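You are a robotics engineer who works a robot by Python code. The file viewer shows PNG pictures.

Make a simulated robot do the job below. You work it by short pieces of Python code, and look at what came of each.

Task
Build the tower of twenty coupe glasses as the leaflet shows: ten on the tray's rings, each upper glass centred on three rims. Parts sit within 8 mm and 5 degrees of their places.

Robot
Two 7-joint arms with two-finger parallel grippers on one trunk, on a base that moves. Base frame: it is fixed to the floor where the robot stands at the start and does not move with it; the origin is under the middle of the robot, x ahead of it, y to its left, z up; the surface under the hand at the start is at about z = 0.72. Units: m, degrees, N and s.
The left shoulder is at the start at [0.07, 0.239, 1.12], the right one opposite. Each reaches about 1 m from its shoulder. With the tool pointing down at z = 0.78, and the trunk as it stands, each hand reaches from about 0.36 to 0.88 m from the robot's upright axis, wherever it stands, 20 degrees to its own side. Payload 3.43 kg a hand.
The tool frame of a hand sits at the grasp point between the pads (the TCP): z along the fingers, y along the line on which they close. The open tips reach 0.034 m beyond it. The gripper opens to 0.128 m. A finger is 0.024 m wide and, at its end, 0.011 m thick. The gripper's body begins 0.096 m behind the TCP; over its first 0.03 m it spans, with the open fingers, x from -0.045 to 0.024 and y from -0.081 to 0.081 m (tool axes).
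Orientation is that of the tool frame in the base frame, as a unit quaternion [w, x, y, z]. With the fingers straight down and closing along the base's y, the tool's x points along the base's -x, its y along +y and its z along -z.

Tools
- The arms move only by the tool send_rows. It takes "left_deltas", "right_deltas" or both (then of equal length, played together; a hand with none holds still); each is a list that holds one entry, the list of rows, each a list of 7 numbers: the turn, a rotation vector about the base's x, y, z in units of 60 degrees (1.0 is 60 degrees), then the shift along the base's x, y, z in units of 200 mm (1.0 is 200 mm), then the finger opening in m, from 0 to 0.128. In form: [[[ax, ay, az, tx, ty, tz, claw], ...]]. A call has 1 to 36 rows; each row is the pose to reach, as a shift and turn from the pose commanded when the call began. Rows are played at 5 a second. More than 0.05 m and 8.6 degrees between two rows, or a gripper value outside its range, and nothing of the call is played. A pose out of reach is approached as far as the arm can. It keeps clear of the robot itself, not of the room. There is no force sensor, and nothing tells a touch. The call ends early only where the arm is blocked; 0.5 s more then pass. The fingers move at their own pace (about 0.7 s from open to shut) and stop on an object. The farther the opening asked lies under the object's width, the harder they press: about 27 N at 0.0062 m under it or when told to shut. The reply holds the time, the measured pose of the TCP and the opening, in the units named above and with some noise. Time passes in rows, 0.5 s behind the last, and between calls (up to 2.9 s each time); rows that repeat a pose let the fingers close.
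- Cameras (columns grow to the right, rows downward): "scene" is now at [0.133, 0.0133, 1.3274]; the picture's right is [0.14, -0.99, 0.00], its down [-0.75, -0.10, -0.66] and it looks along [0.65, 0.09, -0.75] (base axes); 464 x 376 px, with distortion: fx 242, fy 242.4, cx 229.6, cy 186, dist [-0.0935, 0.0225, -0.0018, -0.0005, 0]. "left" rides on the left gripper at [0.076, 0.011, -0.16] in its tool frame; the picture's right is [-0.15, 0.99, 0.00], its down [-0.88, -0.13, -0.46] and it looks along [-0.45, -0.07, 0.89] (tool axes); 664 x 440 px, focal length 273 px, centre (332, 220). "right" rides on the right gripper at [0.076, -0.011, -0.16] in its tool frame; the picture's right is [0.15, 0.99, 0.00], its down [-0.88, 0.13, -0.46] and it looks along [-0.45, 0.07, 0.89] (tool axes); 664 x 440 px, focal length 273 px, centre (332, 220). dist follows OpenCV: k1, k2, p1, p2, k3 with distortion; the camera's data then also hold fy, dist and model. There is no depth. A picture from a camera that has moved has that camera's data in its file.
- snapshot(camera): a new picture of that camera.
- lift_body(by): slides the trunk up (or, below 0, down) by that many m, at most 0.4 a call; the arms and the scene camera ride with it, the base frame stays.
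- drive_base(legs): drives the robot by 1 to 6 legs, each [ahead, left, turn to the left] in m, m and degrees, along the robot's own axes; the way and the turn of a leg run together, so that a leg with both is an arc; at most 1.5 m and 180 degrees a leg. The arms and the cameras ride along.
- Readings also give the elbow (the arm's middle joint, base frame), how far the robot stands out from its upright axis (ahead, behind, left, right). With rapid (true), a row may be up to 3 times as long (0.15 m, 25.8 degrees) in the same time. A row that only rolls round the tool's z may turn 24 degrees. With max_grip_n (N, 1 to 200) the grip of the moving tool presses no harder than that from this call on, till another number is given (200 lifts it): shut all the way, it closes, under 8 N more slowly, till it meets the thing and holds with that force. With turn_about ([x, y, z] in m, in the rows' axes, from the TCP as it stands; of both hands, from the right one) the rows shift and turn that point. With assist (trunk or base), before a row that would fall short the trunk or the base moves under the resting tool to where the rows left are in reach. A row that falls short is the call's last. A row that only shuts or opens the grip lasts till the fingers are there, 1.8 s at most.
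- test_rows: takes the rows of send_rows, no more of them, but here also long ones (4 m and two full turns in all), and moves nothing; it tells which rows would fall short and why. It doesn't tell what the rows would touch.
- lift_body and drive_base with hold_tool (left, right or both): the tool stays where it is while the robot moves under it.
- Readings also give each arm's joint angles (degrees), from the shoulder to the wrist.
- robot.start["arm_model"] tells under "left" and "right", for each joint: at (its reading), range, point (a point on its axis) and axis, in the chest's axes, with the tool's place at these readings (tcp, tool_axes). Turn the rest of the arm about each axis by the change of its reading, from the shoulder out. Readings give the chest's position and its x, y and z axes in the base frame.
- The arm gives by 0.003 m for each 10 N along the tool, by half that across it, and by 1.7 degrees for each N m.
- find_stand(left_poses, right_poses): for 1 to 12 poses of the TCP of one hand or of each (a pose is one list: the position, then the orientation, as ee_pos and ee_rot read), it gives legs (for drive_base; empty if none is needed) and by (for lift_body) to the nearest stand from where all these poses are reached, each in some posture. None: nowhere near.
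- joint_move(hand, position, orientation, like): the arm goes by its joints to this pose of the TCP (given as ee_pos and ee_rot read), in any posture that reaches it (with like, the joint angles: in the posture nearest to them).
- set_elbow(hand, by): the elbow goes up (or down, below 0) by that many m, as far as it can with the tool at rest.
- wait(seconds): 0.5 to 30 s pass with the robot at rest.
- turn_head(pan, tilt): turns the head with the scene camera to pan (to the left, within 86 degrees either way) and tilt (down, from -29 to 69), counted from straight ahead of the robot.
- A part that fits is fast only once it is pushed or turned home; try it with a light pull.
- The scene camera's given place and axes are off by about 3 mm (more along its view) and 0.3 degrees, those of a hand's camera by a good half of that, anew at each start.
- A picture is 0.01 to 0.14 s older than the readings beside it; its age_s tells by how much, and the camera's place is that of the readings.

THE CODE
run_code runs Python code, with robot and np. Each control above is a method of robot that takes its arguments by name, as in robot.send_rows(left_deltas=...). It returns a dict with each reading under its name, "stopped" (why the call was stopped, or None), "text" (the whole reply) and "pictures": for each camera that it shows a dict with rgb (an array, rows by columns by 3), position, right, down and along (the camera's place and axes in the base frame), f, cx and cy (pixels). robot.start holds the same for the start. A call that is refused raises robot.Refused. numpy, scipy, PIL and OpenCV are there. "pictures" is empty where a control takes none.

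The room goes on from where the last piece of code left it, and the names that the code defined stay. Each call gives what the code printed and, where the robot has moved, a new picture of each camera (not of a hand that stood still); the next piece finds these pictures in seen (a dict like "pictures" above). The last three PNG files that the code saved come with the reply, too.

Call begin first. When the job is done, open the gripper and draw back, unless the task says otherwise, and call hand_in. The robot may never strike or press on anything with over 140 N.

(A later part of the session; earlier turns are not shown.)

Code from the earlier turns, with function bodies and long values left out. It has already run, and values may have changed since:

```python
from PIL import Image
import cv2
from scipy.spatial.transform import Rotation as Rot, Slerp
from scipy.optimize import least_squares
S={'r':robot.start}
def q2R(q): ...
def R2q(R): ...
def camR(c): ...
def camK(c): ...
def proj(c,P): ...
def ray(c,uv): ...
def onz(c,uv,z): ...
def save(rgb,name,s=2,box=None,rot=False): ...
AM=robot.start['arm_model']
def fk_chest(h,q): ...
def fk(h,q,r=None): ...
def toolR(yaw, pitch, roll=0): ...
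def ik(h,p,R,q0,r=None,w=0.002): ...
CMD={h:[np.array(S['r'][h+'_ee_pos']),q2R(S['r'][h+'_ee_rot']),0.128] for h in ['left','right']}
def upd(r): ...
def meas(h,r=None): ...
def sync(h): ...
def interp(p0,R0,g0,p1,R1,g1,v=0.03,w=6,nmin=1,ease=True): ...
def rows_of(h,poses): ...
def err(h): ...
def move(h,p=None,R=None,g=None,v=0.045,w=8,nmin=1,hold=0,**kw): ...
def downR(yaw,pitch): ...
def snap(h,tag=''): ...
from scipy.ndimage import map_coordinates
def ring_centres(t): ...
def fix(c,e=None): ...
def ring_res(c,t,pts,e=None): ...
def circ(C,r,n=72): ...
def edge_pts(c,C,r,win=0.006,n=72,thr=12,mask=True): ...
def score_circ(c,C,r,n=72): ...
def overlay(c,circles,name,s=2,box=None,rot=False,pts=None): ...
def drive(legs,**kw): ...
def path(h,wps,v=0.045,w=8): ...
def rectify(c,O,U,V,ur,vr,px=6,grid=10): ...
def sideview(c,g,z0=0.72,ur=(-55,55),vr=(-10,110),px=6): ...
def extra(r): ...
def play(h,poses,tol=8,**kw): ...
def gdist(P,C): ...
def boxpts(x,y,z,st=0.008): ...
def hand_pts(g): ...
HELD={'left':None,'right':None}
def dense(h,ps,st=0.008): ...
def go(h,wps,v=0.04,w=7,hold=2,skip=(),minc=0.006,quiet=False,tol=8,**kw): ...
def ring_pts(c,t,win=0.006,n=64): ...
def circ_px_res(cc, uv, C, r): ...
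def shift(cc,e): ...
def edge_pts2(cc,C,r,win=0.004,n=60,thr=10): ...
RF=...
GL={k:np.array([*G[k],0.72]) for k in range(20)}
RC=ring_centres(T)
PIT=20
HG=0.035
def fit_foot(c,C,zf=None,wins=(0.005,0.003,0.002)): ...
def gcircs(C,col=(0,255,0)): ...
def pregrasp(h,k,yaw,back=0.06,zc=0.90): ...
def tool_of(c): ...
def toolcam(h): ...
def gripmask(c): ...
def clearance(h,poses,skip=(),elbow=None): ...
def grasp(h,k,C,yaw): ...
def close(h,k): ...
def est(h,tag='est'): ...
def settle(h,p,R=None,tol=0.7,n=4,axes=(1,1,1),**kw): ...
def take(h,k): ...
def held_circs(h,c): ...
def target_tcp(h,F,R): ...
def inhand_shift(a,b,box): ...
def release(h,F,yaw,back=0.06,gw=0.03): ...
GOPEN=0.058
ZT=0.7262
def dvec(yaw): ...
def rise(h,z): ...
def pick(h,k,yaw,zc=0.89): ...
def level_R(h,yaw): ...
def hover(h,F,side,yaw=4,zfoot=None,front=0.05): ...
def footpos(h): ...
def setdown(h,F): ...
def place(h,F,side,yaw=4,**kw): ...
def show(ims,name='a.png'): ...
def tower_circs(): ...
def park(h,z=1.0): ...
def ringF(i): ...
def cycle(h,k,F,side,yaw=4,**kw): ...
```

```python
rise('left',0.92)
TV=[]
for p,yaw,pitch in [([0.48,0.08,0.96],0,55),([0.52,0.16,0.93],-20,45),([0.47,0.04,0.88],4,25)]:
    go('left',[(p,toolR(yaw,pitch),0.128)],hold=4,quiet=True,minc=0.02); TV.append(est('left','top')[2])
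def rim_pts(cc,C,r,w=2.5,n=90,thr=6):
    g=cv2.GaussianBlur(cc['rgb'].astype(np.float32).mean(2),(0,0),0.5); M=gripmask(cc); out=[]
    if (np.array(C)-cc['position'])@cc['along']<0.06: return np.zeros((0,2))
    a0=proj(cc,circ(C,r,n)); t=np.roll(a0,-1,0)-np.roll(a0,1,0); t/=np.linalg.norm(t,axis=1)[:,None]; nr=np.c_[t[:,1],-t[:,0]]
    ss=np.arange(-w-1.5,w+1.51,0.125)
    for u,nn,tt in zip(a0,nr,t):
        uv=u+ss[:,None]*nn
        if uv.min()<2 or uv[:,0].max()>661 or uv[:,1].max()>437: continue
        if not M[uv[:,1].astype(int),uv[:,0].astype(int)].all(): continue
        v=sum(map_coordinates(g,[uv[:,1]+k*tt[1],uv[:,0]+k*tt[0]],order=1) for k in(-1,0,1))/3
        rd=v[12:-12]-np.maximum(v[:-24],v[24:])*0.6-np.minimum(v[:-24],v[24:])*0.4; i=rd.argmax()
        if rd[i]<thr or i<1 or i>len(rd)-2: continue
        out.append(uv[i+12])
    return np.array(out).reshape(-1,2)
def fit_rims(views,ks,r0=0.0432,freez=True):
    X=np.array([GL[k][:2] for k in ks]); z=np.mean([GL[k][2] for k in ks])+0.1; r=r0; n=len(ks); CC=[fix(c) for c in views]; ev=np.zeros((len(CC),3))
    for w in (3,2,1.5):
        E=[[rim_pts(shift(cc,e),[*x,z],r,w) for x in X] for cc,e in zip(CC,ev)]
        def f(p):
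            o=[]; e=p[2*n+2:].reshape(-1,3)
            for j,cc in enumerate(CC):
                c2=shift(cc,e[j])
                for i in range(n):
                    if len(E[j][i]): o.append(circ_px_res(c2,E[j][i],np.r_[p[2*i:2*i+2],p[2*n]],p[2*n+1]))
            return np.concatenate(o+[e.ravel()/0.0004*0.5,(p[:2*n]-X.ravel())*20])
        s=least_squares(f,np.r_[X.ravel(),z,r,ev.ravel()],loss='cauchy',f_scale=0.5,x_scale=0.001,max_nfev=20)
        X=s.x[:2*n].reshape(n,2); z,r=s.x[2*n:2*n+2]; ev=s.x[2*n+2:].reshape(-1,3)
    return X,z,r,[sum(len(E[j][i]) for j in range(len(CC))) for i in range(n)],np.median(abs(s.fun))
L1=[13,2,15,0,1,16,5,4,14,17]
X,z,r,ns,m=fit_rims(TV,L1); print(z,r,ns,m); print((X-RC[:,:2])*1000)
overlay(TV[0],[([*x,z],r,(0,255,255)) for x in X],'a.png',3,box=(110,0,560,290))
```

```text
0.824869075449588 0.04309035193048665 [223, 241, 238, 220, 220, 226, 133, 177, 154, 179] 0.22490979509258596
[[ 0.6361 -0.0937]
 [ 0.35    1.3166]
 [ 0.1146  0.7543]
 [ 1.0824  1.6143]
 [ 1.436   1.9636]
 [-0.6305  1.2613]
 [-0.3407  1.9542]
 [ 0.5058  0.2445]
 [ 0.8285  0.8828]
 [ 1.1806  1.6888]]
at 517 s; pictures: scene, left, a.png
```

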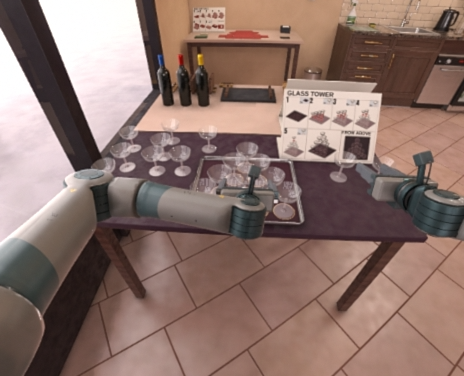

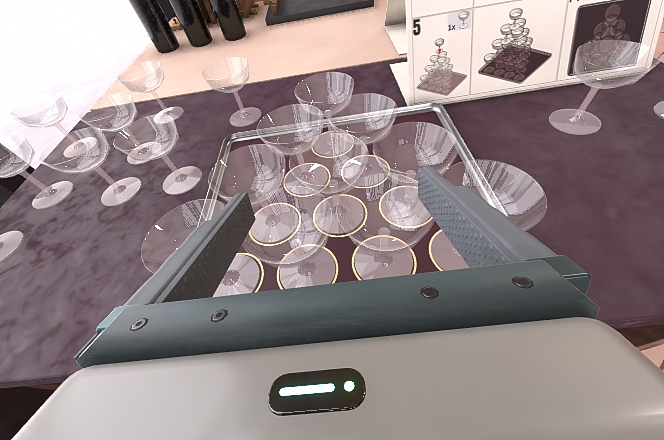

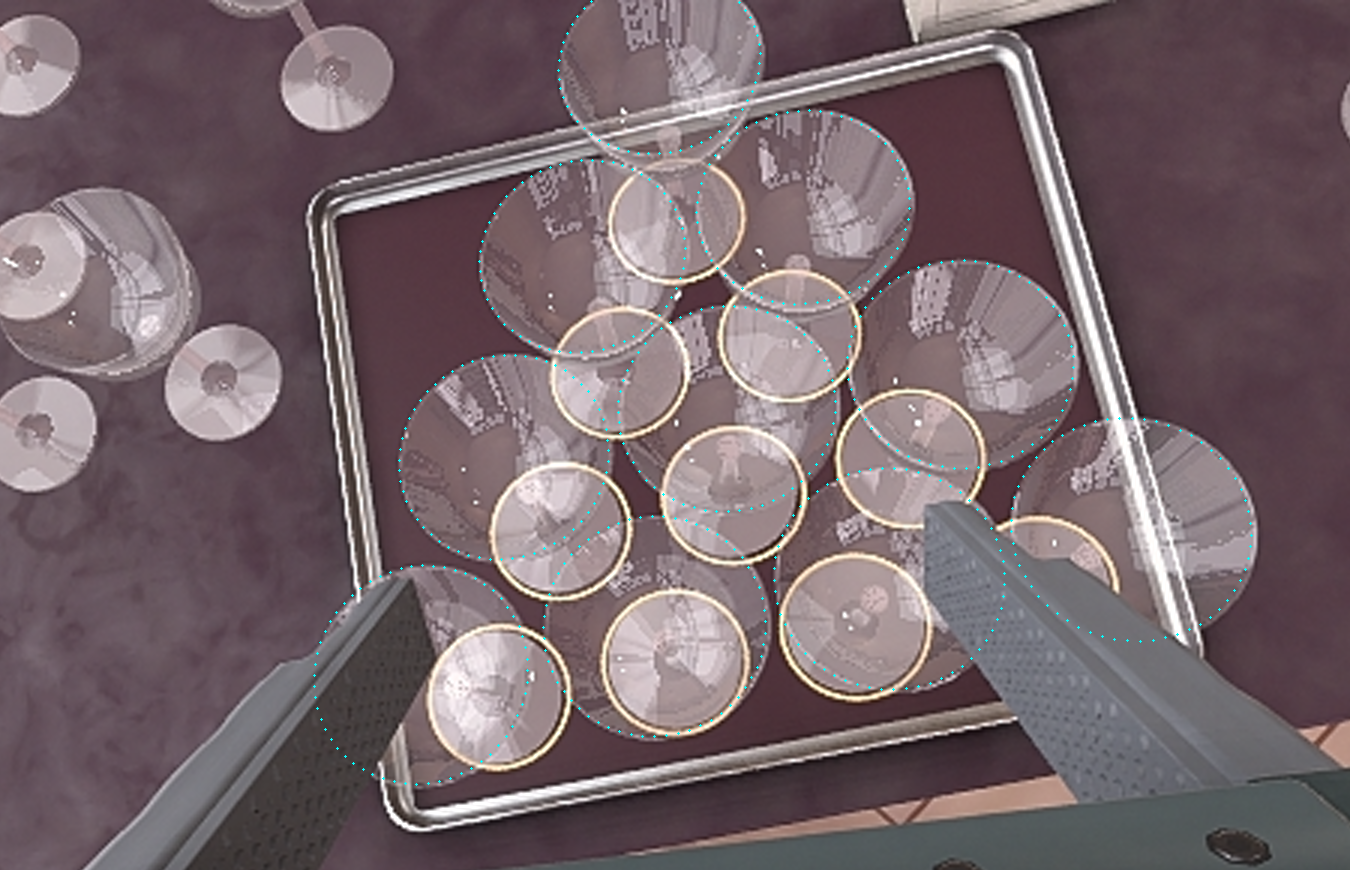

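```python
for k,x in zip(L1,X): GL[k]=np.r_[x-[0.0003,0.0006],ZT]
def up(P,n):
    idx=lambda i,j:i*(i+1)//2+j
    return np.array([(P[idx(i,j)]+P[idx(i+1,j)]+P[idx(i+1,j+1)])/3+[0,0,0.1] for i in range(n) for j in range(i+1)])
F1=np.array([ringF(i) for i in range(10)]); F2=up(F1,3); F3=up(F2,2); F4=up(F3,1); print(F2,F3,F4)
def pred(h,p,R,bx,by=0,bz=1.135):
    r={'chest axes':np.eye(3),'chest position':[bx+0.004,by,bz]}; q0=np.array([68,40,-98,100,-10,-65,-75.]); lo,hi=np.array(AM[h]['range']).T
    def f(q):
        pp,RR,_=fk(h,q,r); return np.r_[(pp-p)*10,Rot.from_matrix(RR@R.T).as_rotvec()*3,(q[2]+98)*0.001]
    s=least_squares(f,q0,bounds=(lo,hi),max_nfev=50); return int(s.x[3]),int(s.x[5]),'!' if np.linalg.norm(s.fun[:6])>0.02 else ''
BX=[-0.2,-0.12,-0.05,0.03,0.1]
print('J4,J6 for base x',BX)
for h,k,yaw in [('left',3,12),('left',7,4),('left',8,-8),('left',6,12),('left',10,4),('left',9,14),('left',11,4),('left',12,-12),('right',18,0),('right',19,-12)]:
    print(h,k,[pred(h,GL[k]+[0,0,HG],toolR(yaw,20),b) for b in BX])
for F in list(F2)+list(F3)+list(F4):
    for h in ['left','right']: print(h,F,[pred(h,F+[-0.09,0,0.13],toolR(4,20),b) for b in BX[:4]])
```

```text
[[ 0.6974  0.0592  0.8262]
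 [ 0.6148  0.0998  0.8262]
 [ 0.621   0.008   0.8262]
 [ 0.5323  0.1403  0.8262]
 [ 0.5385  0.0485  0.8262]
 [ 0.5446 -0.0432  0.8262]] [[0.6444 0.0557 0.9262]
 [0.5618 0.0962 0.9262]
 [0.568  0.0044 0.9262]] [[0.5914 0.0521 1.0262]]
J4,J6 for base x [-0.2, -0.12, -0.05, 0.03, 0.1]
left 3 [(72, -27, ''), (87, -34, ''), (98, -40, ''), (108, -45, ''), (114, -51, '')]
left 7 [(61, -24, ''), (81, -35, ''), (95, -42, ''), (107, -49, ''), (117, -54, '')]
left 8 [(61, -19, ''), (82, -30, ''), (96, -38, ''), (109, -46, ''), (119, -52, '')]
left 6 [(40, -13, ''), (66, -25, ''), (81, -33, ''), (95, -39, ''), (104, -44, '')]
left 10 [(9, -5, '!'), (52, -19, ''), (72, -30, ''), (90, -39, ''), (102, -45, '')]
left 9 [(9, 0, '!'), (9, -5, '!'), (35, -10, ''), (63, -23, ''), (79, -31, '')]
left 11 [(9, 0, '!'), (9, 2, '!'), (9, -6, '!'), (57, -22, ''), (76, -32, '')]
left 12 [(9, 6, '!'), (9, 9, '!'), (53, -16, ''), (77, -29, ''), (92, -38, '')]
right 18 [(48, -21, ''), (73, -35, ''), (89, -45, ''), (103, -53, ''), (114, -60, '')]
right 19 [(38, -19, ''), (67, -34, ''), (83, -43, ''), (98, -51, ''), (109, -57, '')]
left [0.6974 0.0592 0.8262] [(96, -78, ''), (112, -90, ''), (123, -102, ''), (135, -114, '')]
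right [0.6974 0.0592 0.8262] [(88, -73, ''), (103, -86, ''), (114, -98, ''), (125, -112, '')]
left [0.6148 0.0998 0.8262] [(115, -88, ''), (128, -101, ''), (139, -114, ''), (143, -114, '!')]
right [0.6148 0.0998 0.8262] [(98, -87, ''), (111, -101, ''), (120, -113, ''), (129, -114, '')]
left [0.621  0.008  0.8262] [(106, -92, ''), (119, -105, ''), (129, -114, ''), (139, -114, '')]
right [0.621  0.008  0.8262] [(107, -84, ''), (121, -98, ''), (131, -110, ''), (140, -114, '')]
left [0.5323 0.1403 0.8262] [(131, -98, ''), (143, -113, ''), (143, -114, '!'), (143, -114, '!')]
right [0.5323 0.1403 0.8262] [(106, -101, ''), (116, -114, ''), (123, -114, ''), (128, -114, '')]
left [0.5385 0.0485 0.8262] [(124, -104, ''), (135, -114, ''), (143, -114, '!'), (143, -114, '!')]
right [0.5385 0.0485 0.8262] [(117, -99, ''), (127, -114, ''), (135, -114, ''), (142, -114, '')]
left [ 0.5446 -0.0432  0.8262] [(113, -106, ''), (124, -114, ''), (132, -114, ''), (139, -114, '')]
right [ 0.5446 -0.0432  0.8262] [(125, -94, ''), (136, -109, ''), (143, -114, '!'), (143, -114, '!')]
left [0.6444 0.0557 0.9262] [(108, -87, ''), (122, -99, ''), (133, -110, ''), (143, -114, '!')]
right [0.6444 0.0557 0.9262] [(100, -82, ''), (114, -94, ''), (124, -105, ''), (134, -114, '')]
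left [0.5618 0.0962 0.9262] [(126, -97, ''), (139, -110, ''), (143, -114, '!'), (143, -114, '!')]
right [0.5618 0.0962 0.9262] [(109, -95, ''), (120, -107, ''), (129, -114, ''), (136, -114, '')]
left [0.568  0.0044 0.9262] [(117, -100, ''), (129, -113, ''), (138, -114, ''), (143, -114, '!')]
right [0.568  0.0044 0.9262] [(119, -92, ''), (131, -105, ''), (140, -114, ''), (143, -114, '!')]
left [0.5914 0.0521 1.0262] [(115, -91, ''), (128, -101, ''), (138, -108, ''), (143, -108, '!')]
right [0.5914 0.0521 1.0262] [(108, -86, ''), (120, -95, ''), (129, -101, ''), (137, -103, '')]
at 517 s; pictures: none, as the robot has not moved
```

```python
LANE={'left':0.42,'right':-0.36}
def basex(): return S['r']['robot x, y, heading'][0]
def lane(h,z=0.97,rel=0.68):
    p,R,g=CMD[h]; Rn=level_R(h,4) if HELD[h] else toolR(4,PIT); y=LANE[h]
    if abs(p[1]-0.05)<0.26 and p[0]<0.68:
        x=min(p[0]-0.02,0.46) if p[0]>0.45 else p[0]; z=max(z,p[2])
        go(h,[([x,p[1],p[2]+0.01],R)],quiet=True,hold=0,minc=0.008,v=0.03)
        go(h,[([x,y,z],Rn)],quiet=True,hold=0,minc=0.012)
    go(h,[([basex()+rel,y,z],Rn)],quiet=True,hold=1,minc=0.012)
def drive_to(bx):
    x,y,a=S['r']['robot x, y, heading']; dx=bx-x
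    if abs(dx)<0.03: return
    for h in ['left','right']:
        p,R,g=CMD[h]; cl=clearance(h,[(p+[s*dx,0,0],R,g) for s in np.linspace(0,1,12)])
        assert min(v for v,_ in cl.values())>0.04,(h,cl)
    ca,sa=np.cos(np.radians(a)),np.sin(np.radians(a))
    r=drive([[float(ca*dx-sa*y),float(-sa*dx-ca*y),float(-a)]])
    if extra(r): print(extra(r))
def setdown(h,F):
    F=np.array(F,float); R=CMD[h][1]
    move(h,CMD[h][0]+(F+[0,0,0.0035]-footpos(h)),v=0.003,hold=2)
    print('3mm',settle(h,target_tcp(h,F+[0,0,0.0035],R),tol=0.65,n=4))
    f=footpos(h); zc0=CMD[h][0][2]-f[2]
    move(h,CMD[h][0]-[0,0,f[2]-F[2]-0.0007],v=0.0015,hold=2)
    for i in range(5):
        f=footpos(h); press=zc0-(CMD[h][0][2]-f[2]); print(' foot',(f-F)*1000,'lag',round(press*1000,1))
        if f[2]-F[2]<-0.0002 or press>0.0012 or i==4: break
        move(h,CMD[h][0]-[0,0,0.0006],hold=2)
    return f
def fetch(h,k,yaw,bx):
    o='left' if h=='right' else 'right'
    if abs(CMD[o][0][1]-LANE[o])>0.03 or CMD[o][0][2]<0.95: lane(o)
    lane(h); drive_to(bx)
    ims=pick(h,k,yaw); rise(h,0.93); lane(h); drive_to(-0.21); return ims
go('left',[([0.46,0.10,0.95],toolR(4,PIT),GOPEN)],quiet=True)
ims=fetch('left',3,10,-0.10)
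i2=hover('left',F2[0],0)
show([ims[0],ims[1],i2[0]])
```

```text
base [-0.1012, 0.0009, 0.1] None
pick clearance {'table': (0.0121, -1), 'body': (0.039, 3), 'arm': (0.1279, 3), 'finger': (0.0482, 6), 'tray': (0.2392, -1)} elbow [-0.0034, 0.6656, 1.1269]
foot [0.5815 0.5961 0.72  ] [0.6468 0.7155 0.    ] 51 0.56 elbow [0.0707, 0.6475, 1.0665] [56.0, 77.0, -100.4, 100.1, -37.4, -40.3, -49.7]
at stem [ 0.0814 -0.7488  0.158 ]
width 0.0078 err (array([-2.5945,  0.5328, -0.0859]), array([-0.1915,  0.0181, -0.3238]))
foot in tool [-32.7214  -1.2763  12.7298]
base [-0.2093, -0.0031, -0.5] None
place clearance {'table': (0.1343, -1), 'body': (0.0406, 0), 'arm': (0.0823, 4), 'finger': (0.0271, 13), 'glass': (0.015, 13), 'tray': (9.0, -1)} elbow [0.2775, 0.3458, 1.1077]
hover [ 0.5995 -0.0782  0.4118]
at 556 s; pictures: scene, right, left, a.png
```

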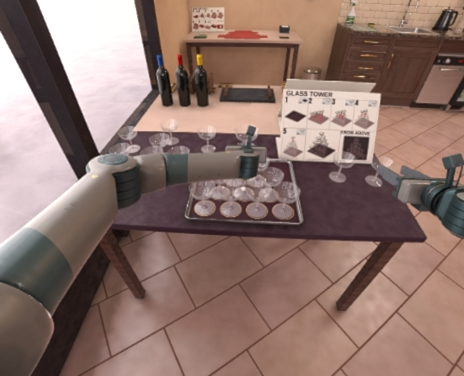

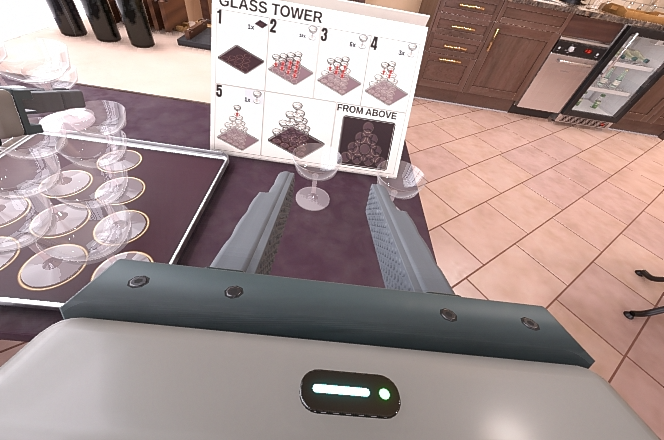

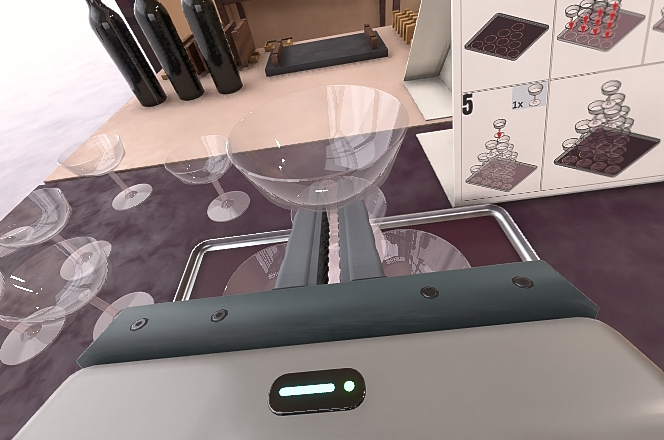

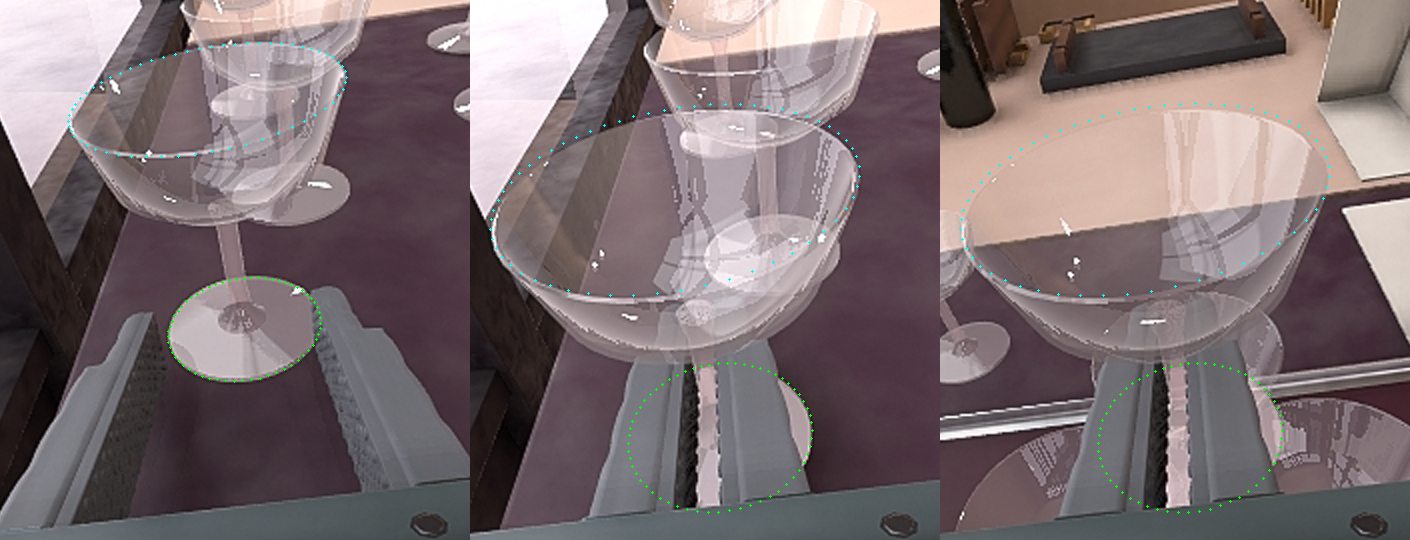

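```python
def gcircs(C,col=(0,255,0)): return [(np.array(C)+[0,0,0.0003],RF,col),(np.array(C)+[0,0,0.099],0.0433,(0,255,255))]
def held_circs(h,c):
    f=c['tcp']+c['R']@HELD[h][1]; ax=c['R']@HELD[h][2]
    return [(f+ax*0.0003,RF,(0,255,0)),(f+ax*0.099,0.0433,(0,255,255))]
f=setdown('left',F2[0])
c=release('left',np.r_[f[:2],F2[0][2]],4)
def upper_circs(z): return sum([gcircs(C) if C[2]>z-0.01 else gcircs(C)[1:] for k,C in GL.items() if C[2]>z-0.103],[])
overlay(c,upper_circs(F2[0][2]),'a.png',4,box=(170,30,500,280))
```

```text
3mm [ 0.295   0.5082 -0.3654]
 foot [-0.6171  1.5275  0.869 ] lag 0.2
 foot [-0.7296  1.0432  0.2801] lag 0.2
 foot [-0.7031  0.9365  0.1824] lag 0.7
 foot [-0.3669  0.8245 -0.4284] lag 0.7
open 0.0262
at 566 s; pictures: scene, left, a.png
```

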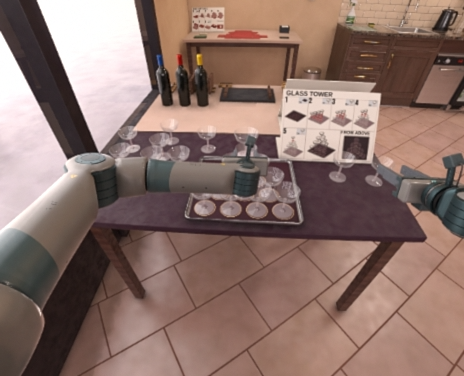

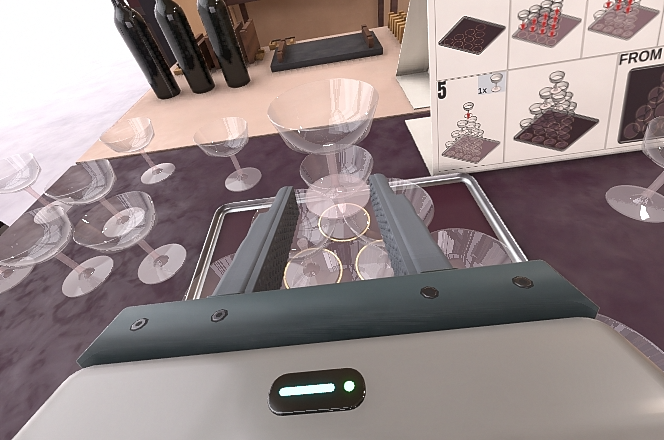

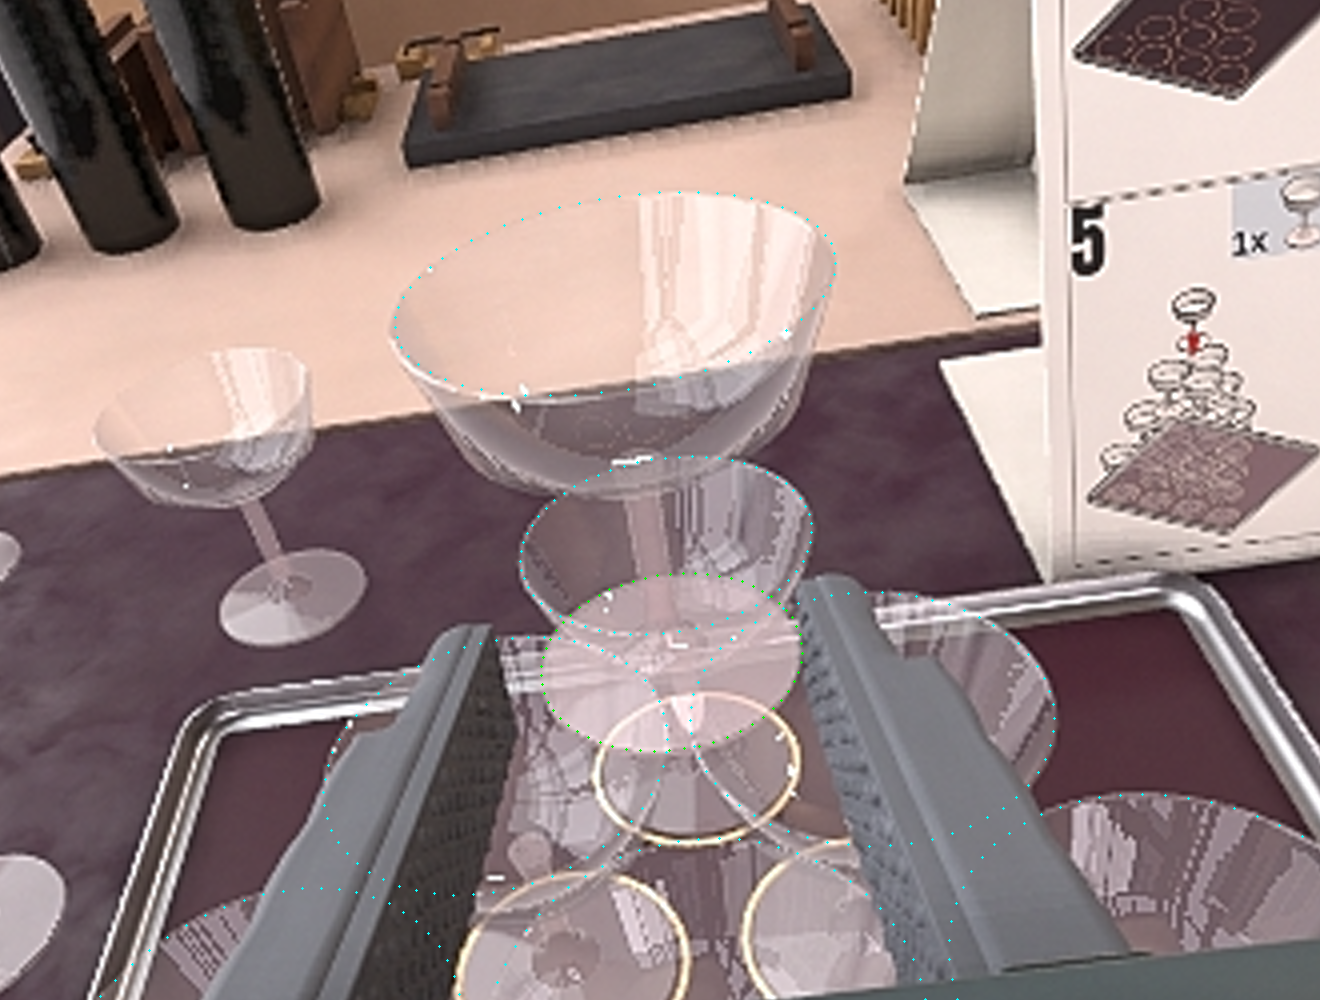

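```python
def cycle2(h,k,F,side,yaw,bx,**kw):
    ims=fetch(h,k,yaw,bx); i2,c=place(h,F,side,**kw)
    top=np.hstack([ims[0],ims[1],i2[0]]); bot=overlay(c,upper_circs(F[2]),None,3,box=(97,20,567,270))
    Image.fromarray(np.vstack([top,bot])).save('a.png')
cycle2('left',7,F2[1],1,2,-0.05)
```

```text
base [-0.0522, 0.0034, 0.6] None
pick clearance {'table': (0.0121, -1), 'body': (0.039, 7), 'arm': (0.1279, 7), 'finger': (0.0357, 8), 'tray': (0.097, -1)} elbow [0.1485, 0.6479, 1.0922]
foot [0.687  0.4367 0.72  ] [ 0.1887 -0.9709  0.    ] 43 0.63 elbow [0.1947, 0.6178, 1.0231] [57.1, 63.8, -97.8, 104.1, -27.9, -46.7, -65.1]
at stem [-0.1392  0.4325  0.6772]
width 0.0078 err (array([ 0.4077,  0.419 , -0.7914]), array([ 0.0784, -0.208 ,  0.2906]))
foot in tool [-32.4067   0.664   11.8954]
base [-0.2035, -0.0006, 0.1] None
place clearance {'table': (0.1338, -1), 'body': (0.04, 5), 'arm': (0.1001, 4), 'finger': (0.0266, 2), 'glass': (0.0104, 3), 'tray': (9.0, -1)} elbow [0.2499, 0.4275, 1.1202]
hover [-0.6796 -0.3505  0.3843]
3mm [ 0.1504  0.0415 -0.2846]
 foot [ 0.1215  0.2736 -0.258 ] lag -1.0
open 0.0257
at 609 s; pictures: scene, right, left, a.png
```

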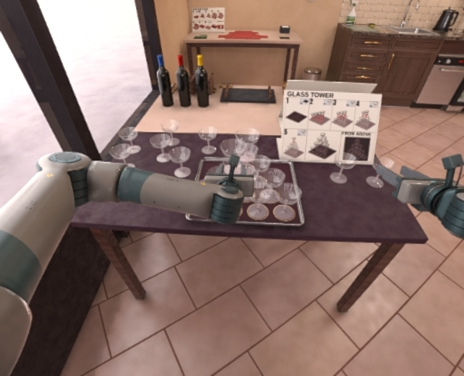

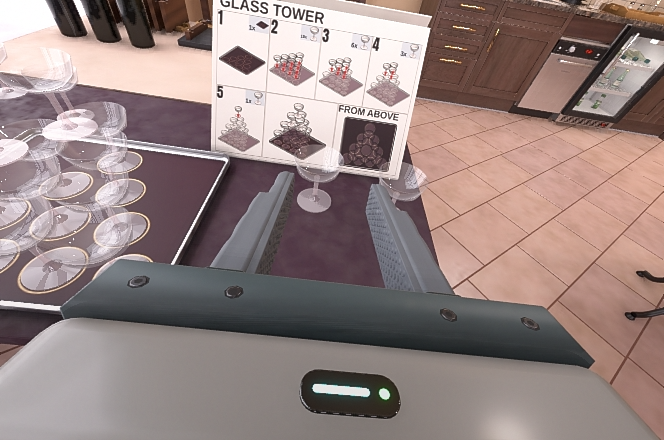

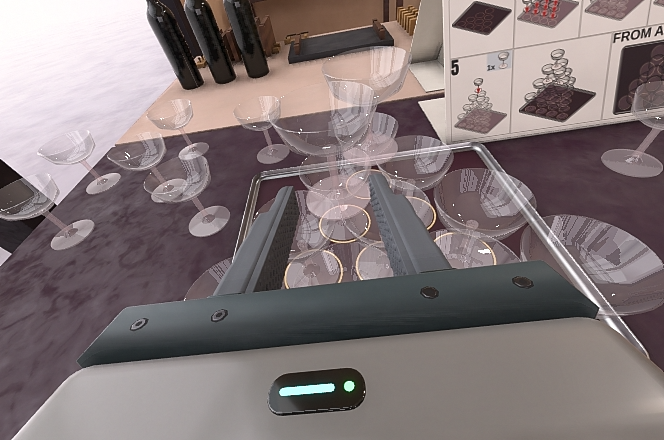

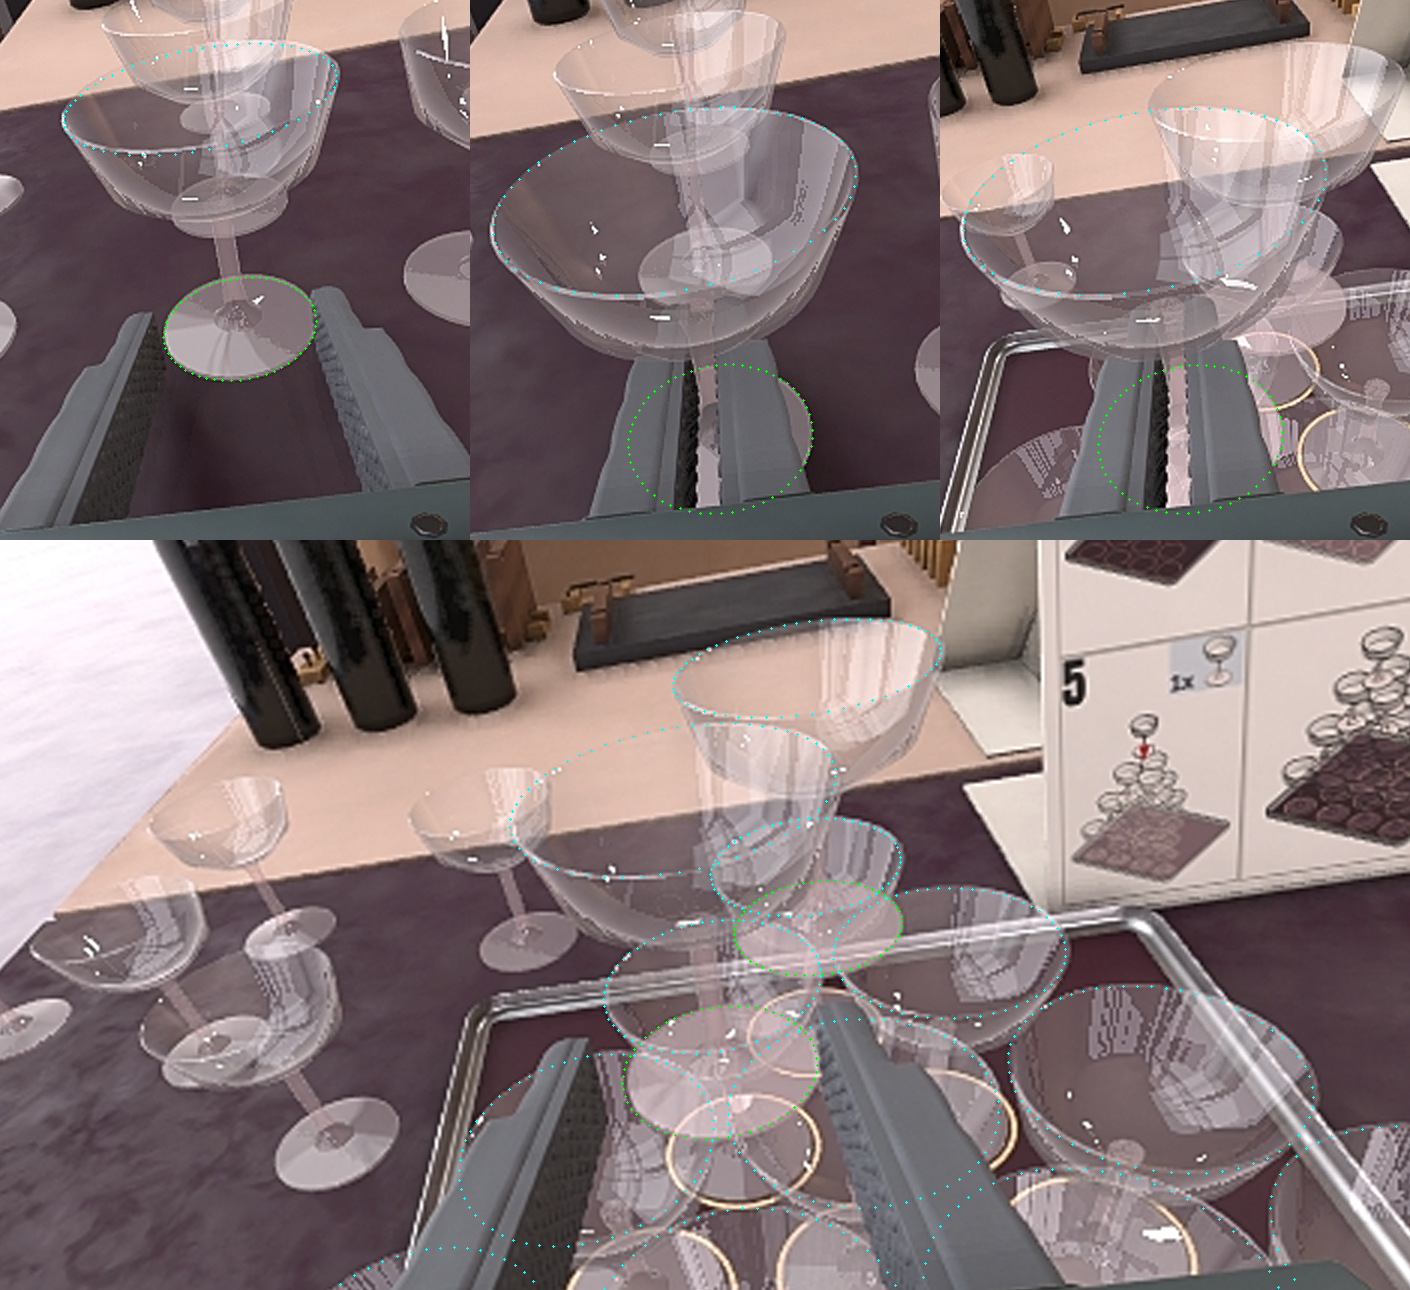

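```python
cycle2('right',18,F2[2],-1,0,-0.05)
```

```text
base [-0.0483, 0.0021, -0.2] None
pick clearance {'table': (0.0121, -1), 'body': (0.039, 18), 'arm': (0.1279, 18), 'finger': (0.0698, 19), 'tray': (0.0898, -1)} elbow [0.2518, -0.5934, 1.0667]
foot [ 0.7466 -0.3239  0.72  ] [-1.0481  0.4193  0.    ] 60 0.37 elbow [0.2693, -0.5539, 0.9977] [61.8, 51.4, -98.6, 100.6, -19.3, -51.6, -72.4]
at stem [ 0.1954  0.3142 -0.6596]
width 0.0077 err (array([-0.1783,  2.8026,  0.0111]), array([-0.0376, -0.0497,  0.2534]))
foot in tool [-33.146    1.3643  11.8185]
base [-0.2135, 0.0007, 0.1] None
place clearance {'table': (0.1345, -1), 'body': (0.0403, 4), 'arm': (0.1004, 14), 'finger': (0.0273, 15), 'glass': (0.0093, 7), 'tray': (9.0, -1)} elbow [0.2691, -0.3643, 1.1083]
hover [ 0.2687 -0.4403  0.7729]
3mm [ 0.095  -0.3074  0.5568]
 foot [ 1.1774 -1.3212  0.5375] lag -0.2
 foot [ 0.9282  0.1875 -0.196 ] lag -0.3
 foot [ 0.864   0.2892 -0.3552] lag 0.1
open 0.0265
at 656 s; pictures: scene, right, left, a.png
```

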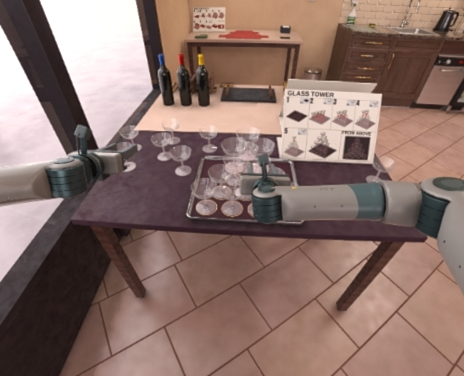

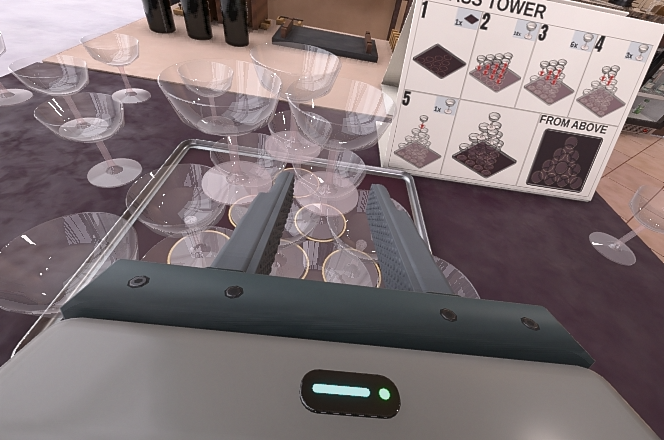

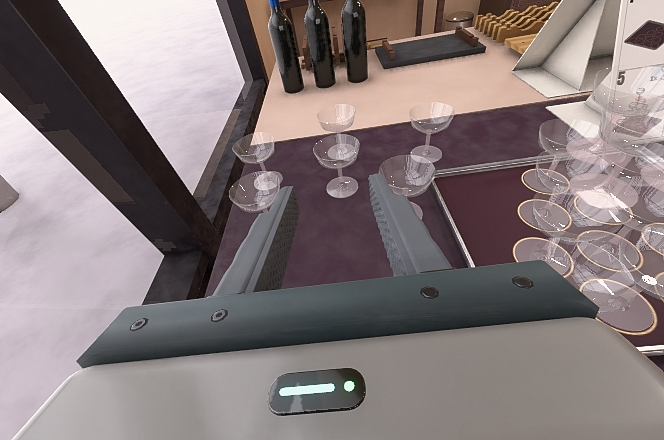

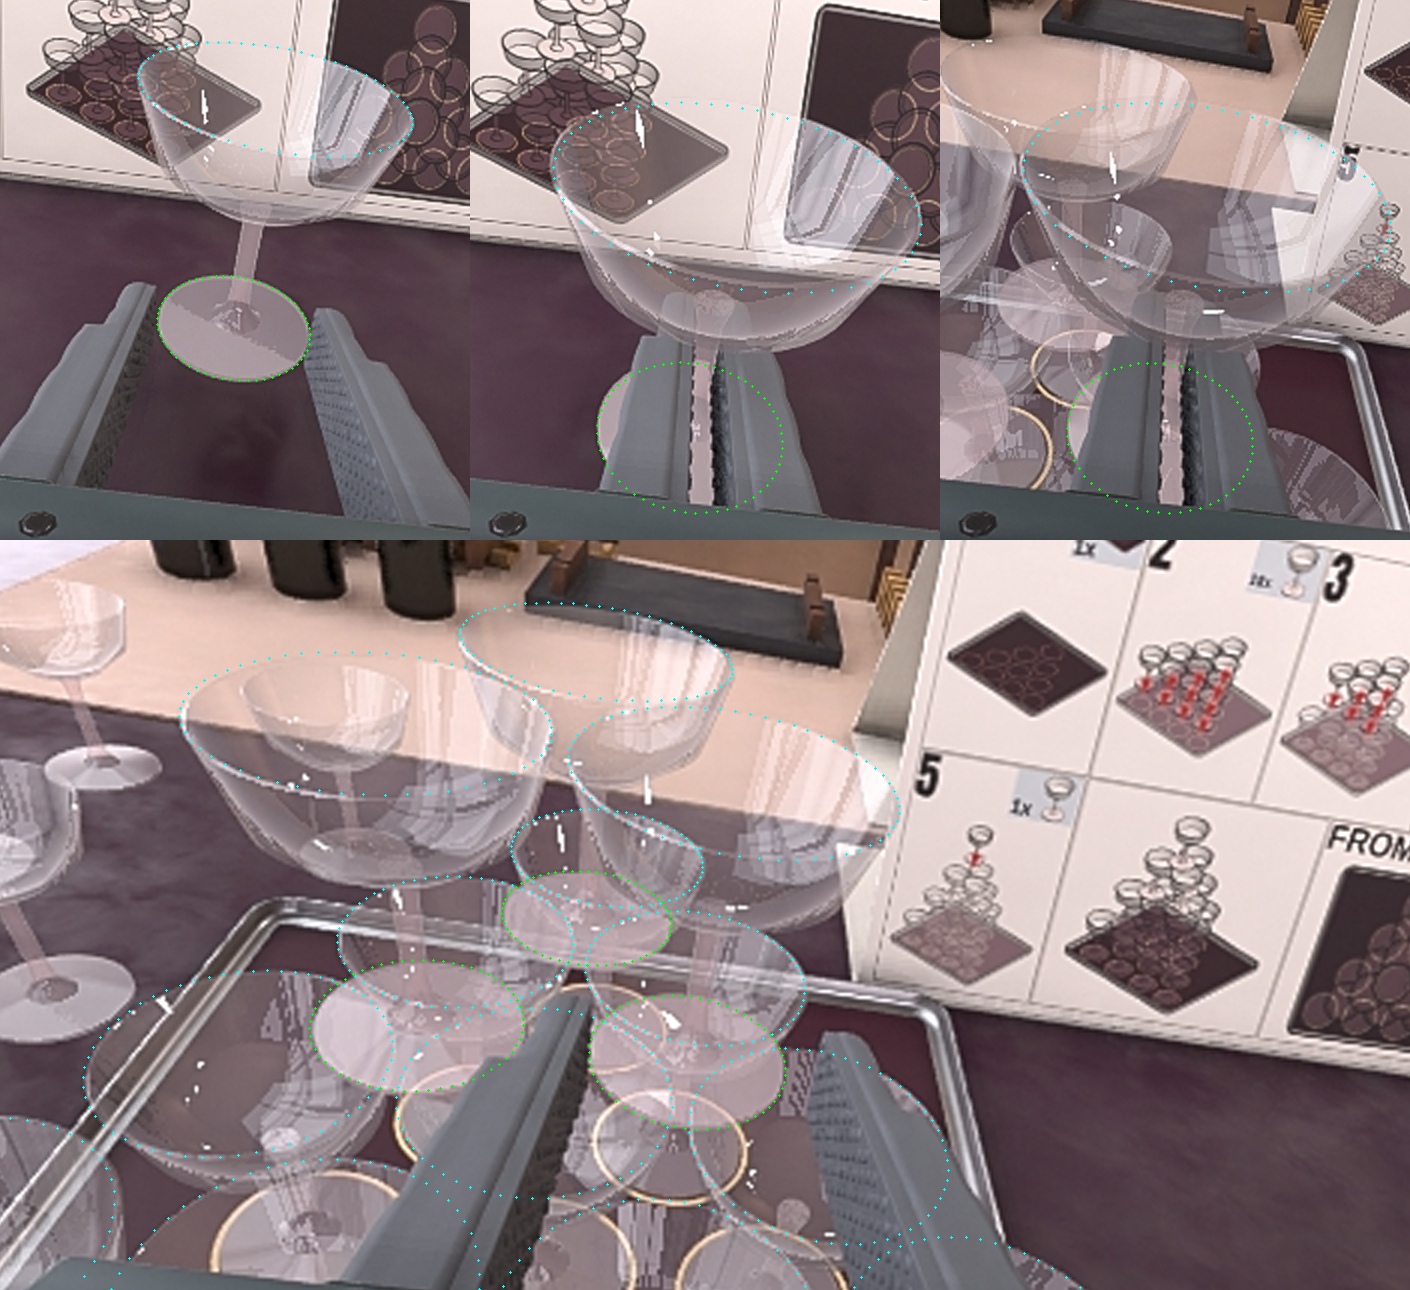

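```python
def fetch(h,k,yaw,bx,back=-0.25):
    o='left' if h=='right' else 'right'
    if abs(CMD[o][0][1]-LANE[o])>0.03 or CMD[o][0][2]<0.95: lane(o)
    lane(h); drive_to(bx)
    ims=pick(h,k,yaw); rise(h,0.93); lane(h); drive_to(back); return ims
cycle2('right',19,F2[5],-1,-10,-0.03)
```

```text
base [-0.0267, -0.0007, -0.1] None
pick clearance {'table': (0.0121, -1), 'body': (0.039, 19), 'arm': (0.1279, 19), 'finger': (0.265, 17), 'tray': (0.1983, -1)} elbow [0.2041, -0.6328, 1.0975]
foot [ 0.7407 -0.4736  0.72  ] [-1.8228 -0.4526  0.    ] 59 0.38 elbow [0.2489, -0.5982, 1.0356] [64.7, 60.5, -105.1, 98.4, -21.8, -51.1, -62.0]
at stem [ 0.5596 -0.4226 -0.279 ]
width 0.0076 err (array([ 0.8391, -0.7855, -0.691 ]), array([-0.1193, -0.3032,  0.1361]))
foot in tool [-33.4672  -0.0918  11.6037]
base [-0.2534, -0.0018, 0.0] None
place clearance {'table': (0.1348, -1), 'body': (0.0556, 14), 'arm': (0.156, 17), 'finger': (0.0276, 16), 'glass': (0.0118, 18), 'tray': (9.0, -1)} elbow [0.2121, -0.4171, 1.1246]
hover [ 0.0456 -0.64   -0.7259]
3mm [-0.5831 -0.158   0.4624]
 foot [-0.334  -1.3984  1.0565] lag 0.4
 foot [-0.3975 -0.1876 -0.1351] lag -0.2
 foot [-0.4152 -0.178  -0.1965] lag 0.3
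 foot [-0.2013 -0.3277 -0.6378] lag 0.5
open 0.0256
at 701 s; pictures: scene, right, left, a.png
```

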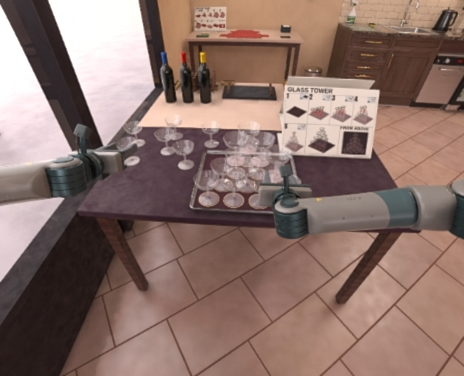

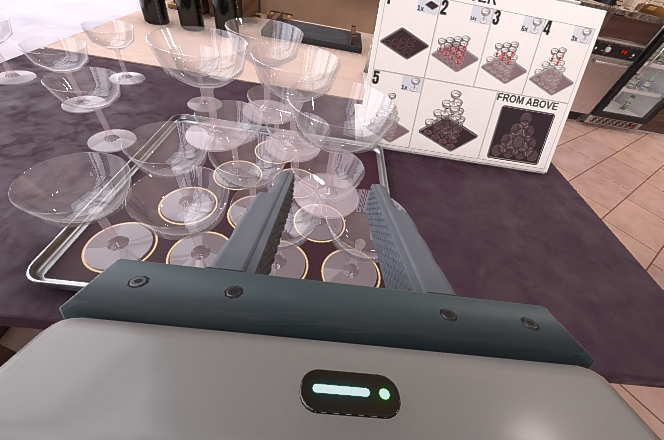

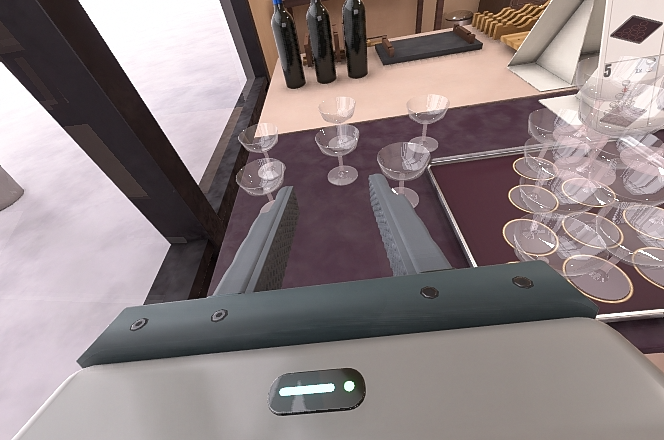

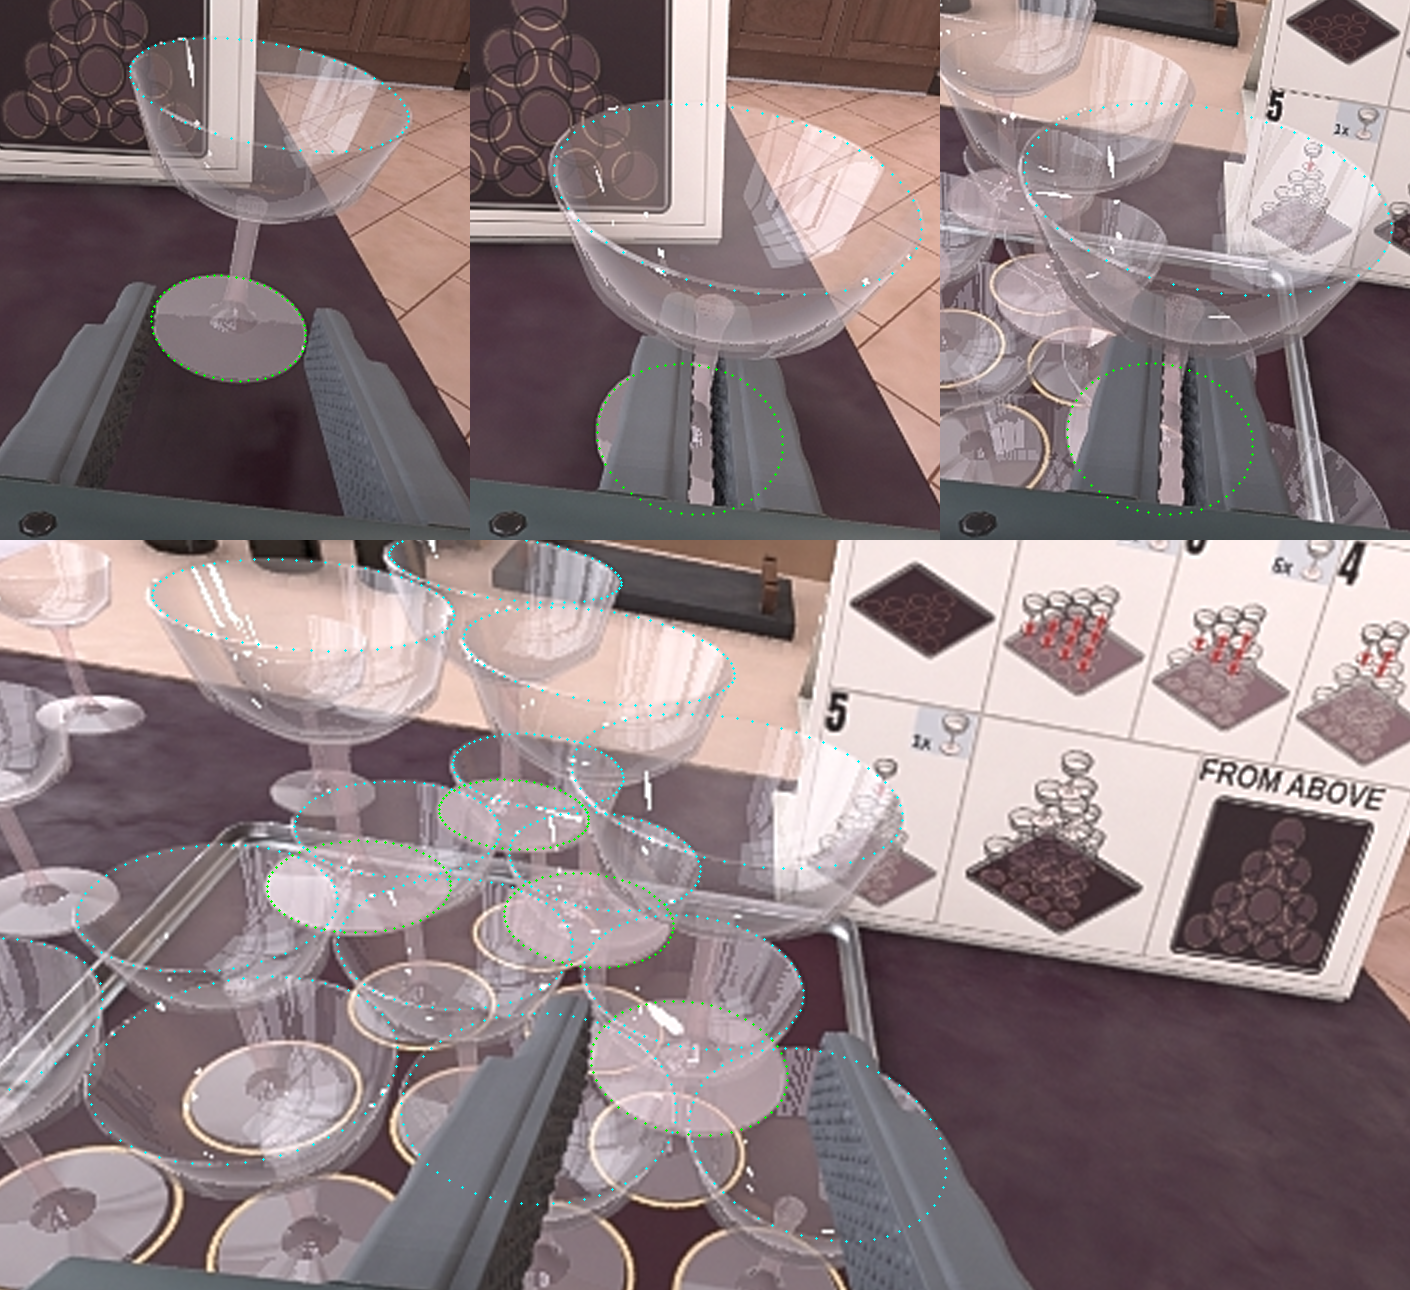

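```python
cycle2('left',8,F2[4],1,-18,0.03)
```

```text
base [0.0359, -0.002, -0.0] None
pick clearance {'table': (0.0121, -1), 'body': (0.039, 8), 'arm': (0.1163, 5), 'finger': (0.0665, 10), 'tray': (0.017, -1)} elbow [0.1998, 0.6596, 1.1114]
foot [0.6995 0.327  0.72  ] [-1.087  -0.4959  0.    ] 56 0.51 elbow [0.2676, 0.6255, 1.0464] [60.8, 67.8, -108.4, 113.2, -45.7, -38.4, -58.4]
at stem [ 0.0564 -0.503   0.3218]
width 0.0074 err (array([ 0.0835,  1.4182, -0.6886]), array([0.1827, 0.1772, 0.1236]))
foot in tool [-32.5814  -0.0195  11.4211]
base [-0.2556, 0.0042, 0.1] None
place clearance {'table': (0.1336, -1), 'body': (0.0406, 19), 'arm': (0.1506, 19), 'finger': (0.0249, 7), 'glass': (0.0093, 7), 'tray': (9.0, -1)} elbow [0.2226, 0.3801, 1.1408]
hover [ 0.4039 -0.2578  0.7725]
3mm [ 0.4974 -0.5792  0.5557]
 foot [-0.2654  0.4599 -0.162 ] lag -0.9
 foot [-0.2469  0.4295 -0.1678] lag -0.3
 foot [-0.0885  0.3494 -0.1655] lag 0.3
 foot [ 0.0601  0.1975 -1.4055] lag -0.3
open 0.0263
at 746 s; pictures: scene, right, left, a.png
```

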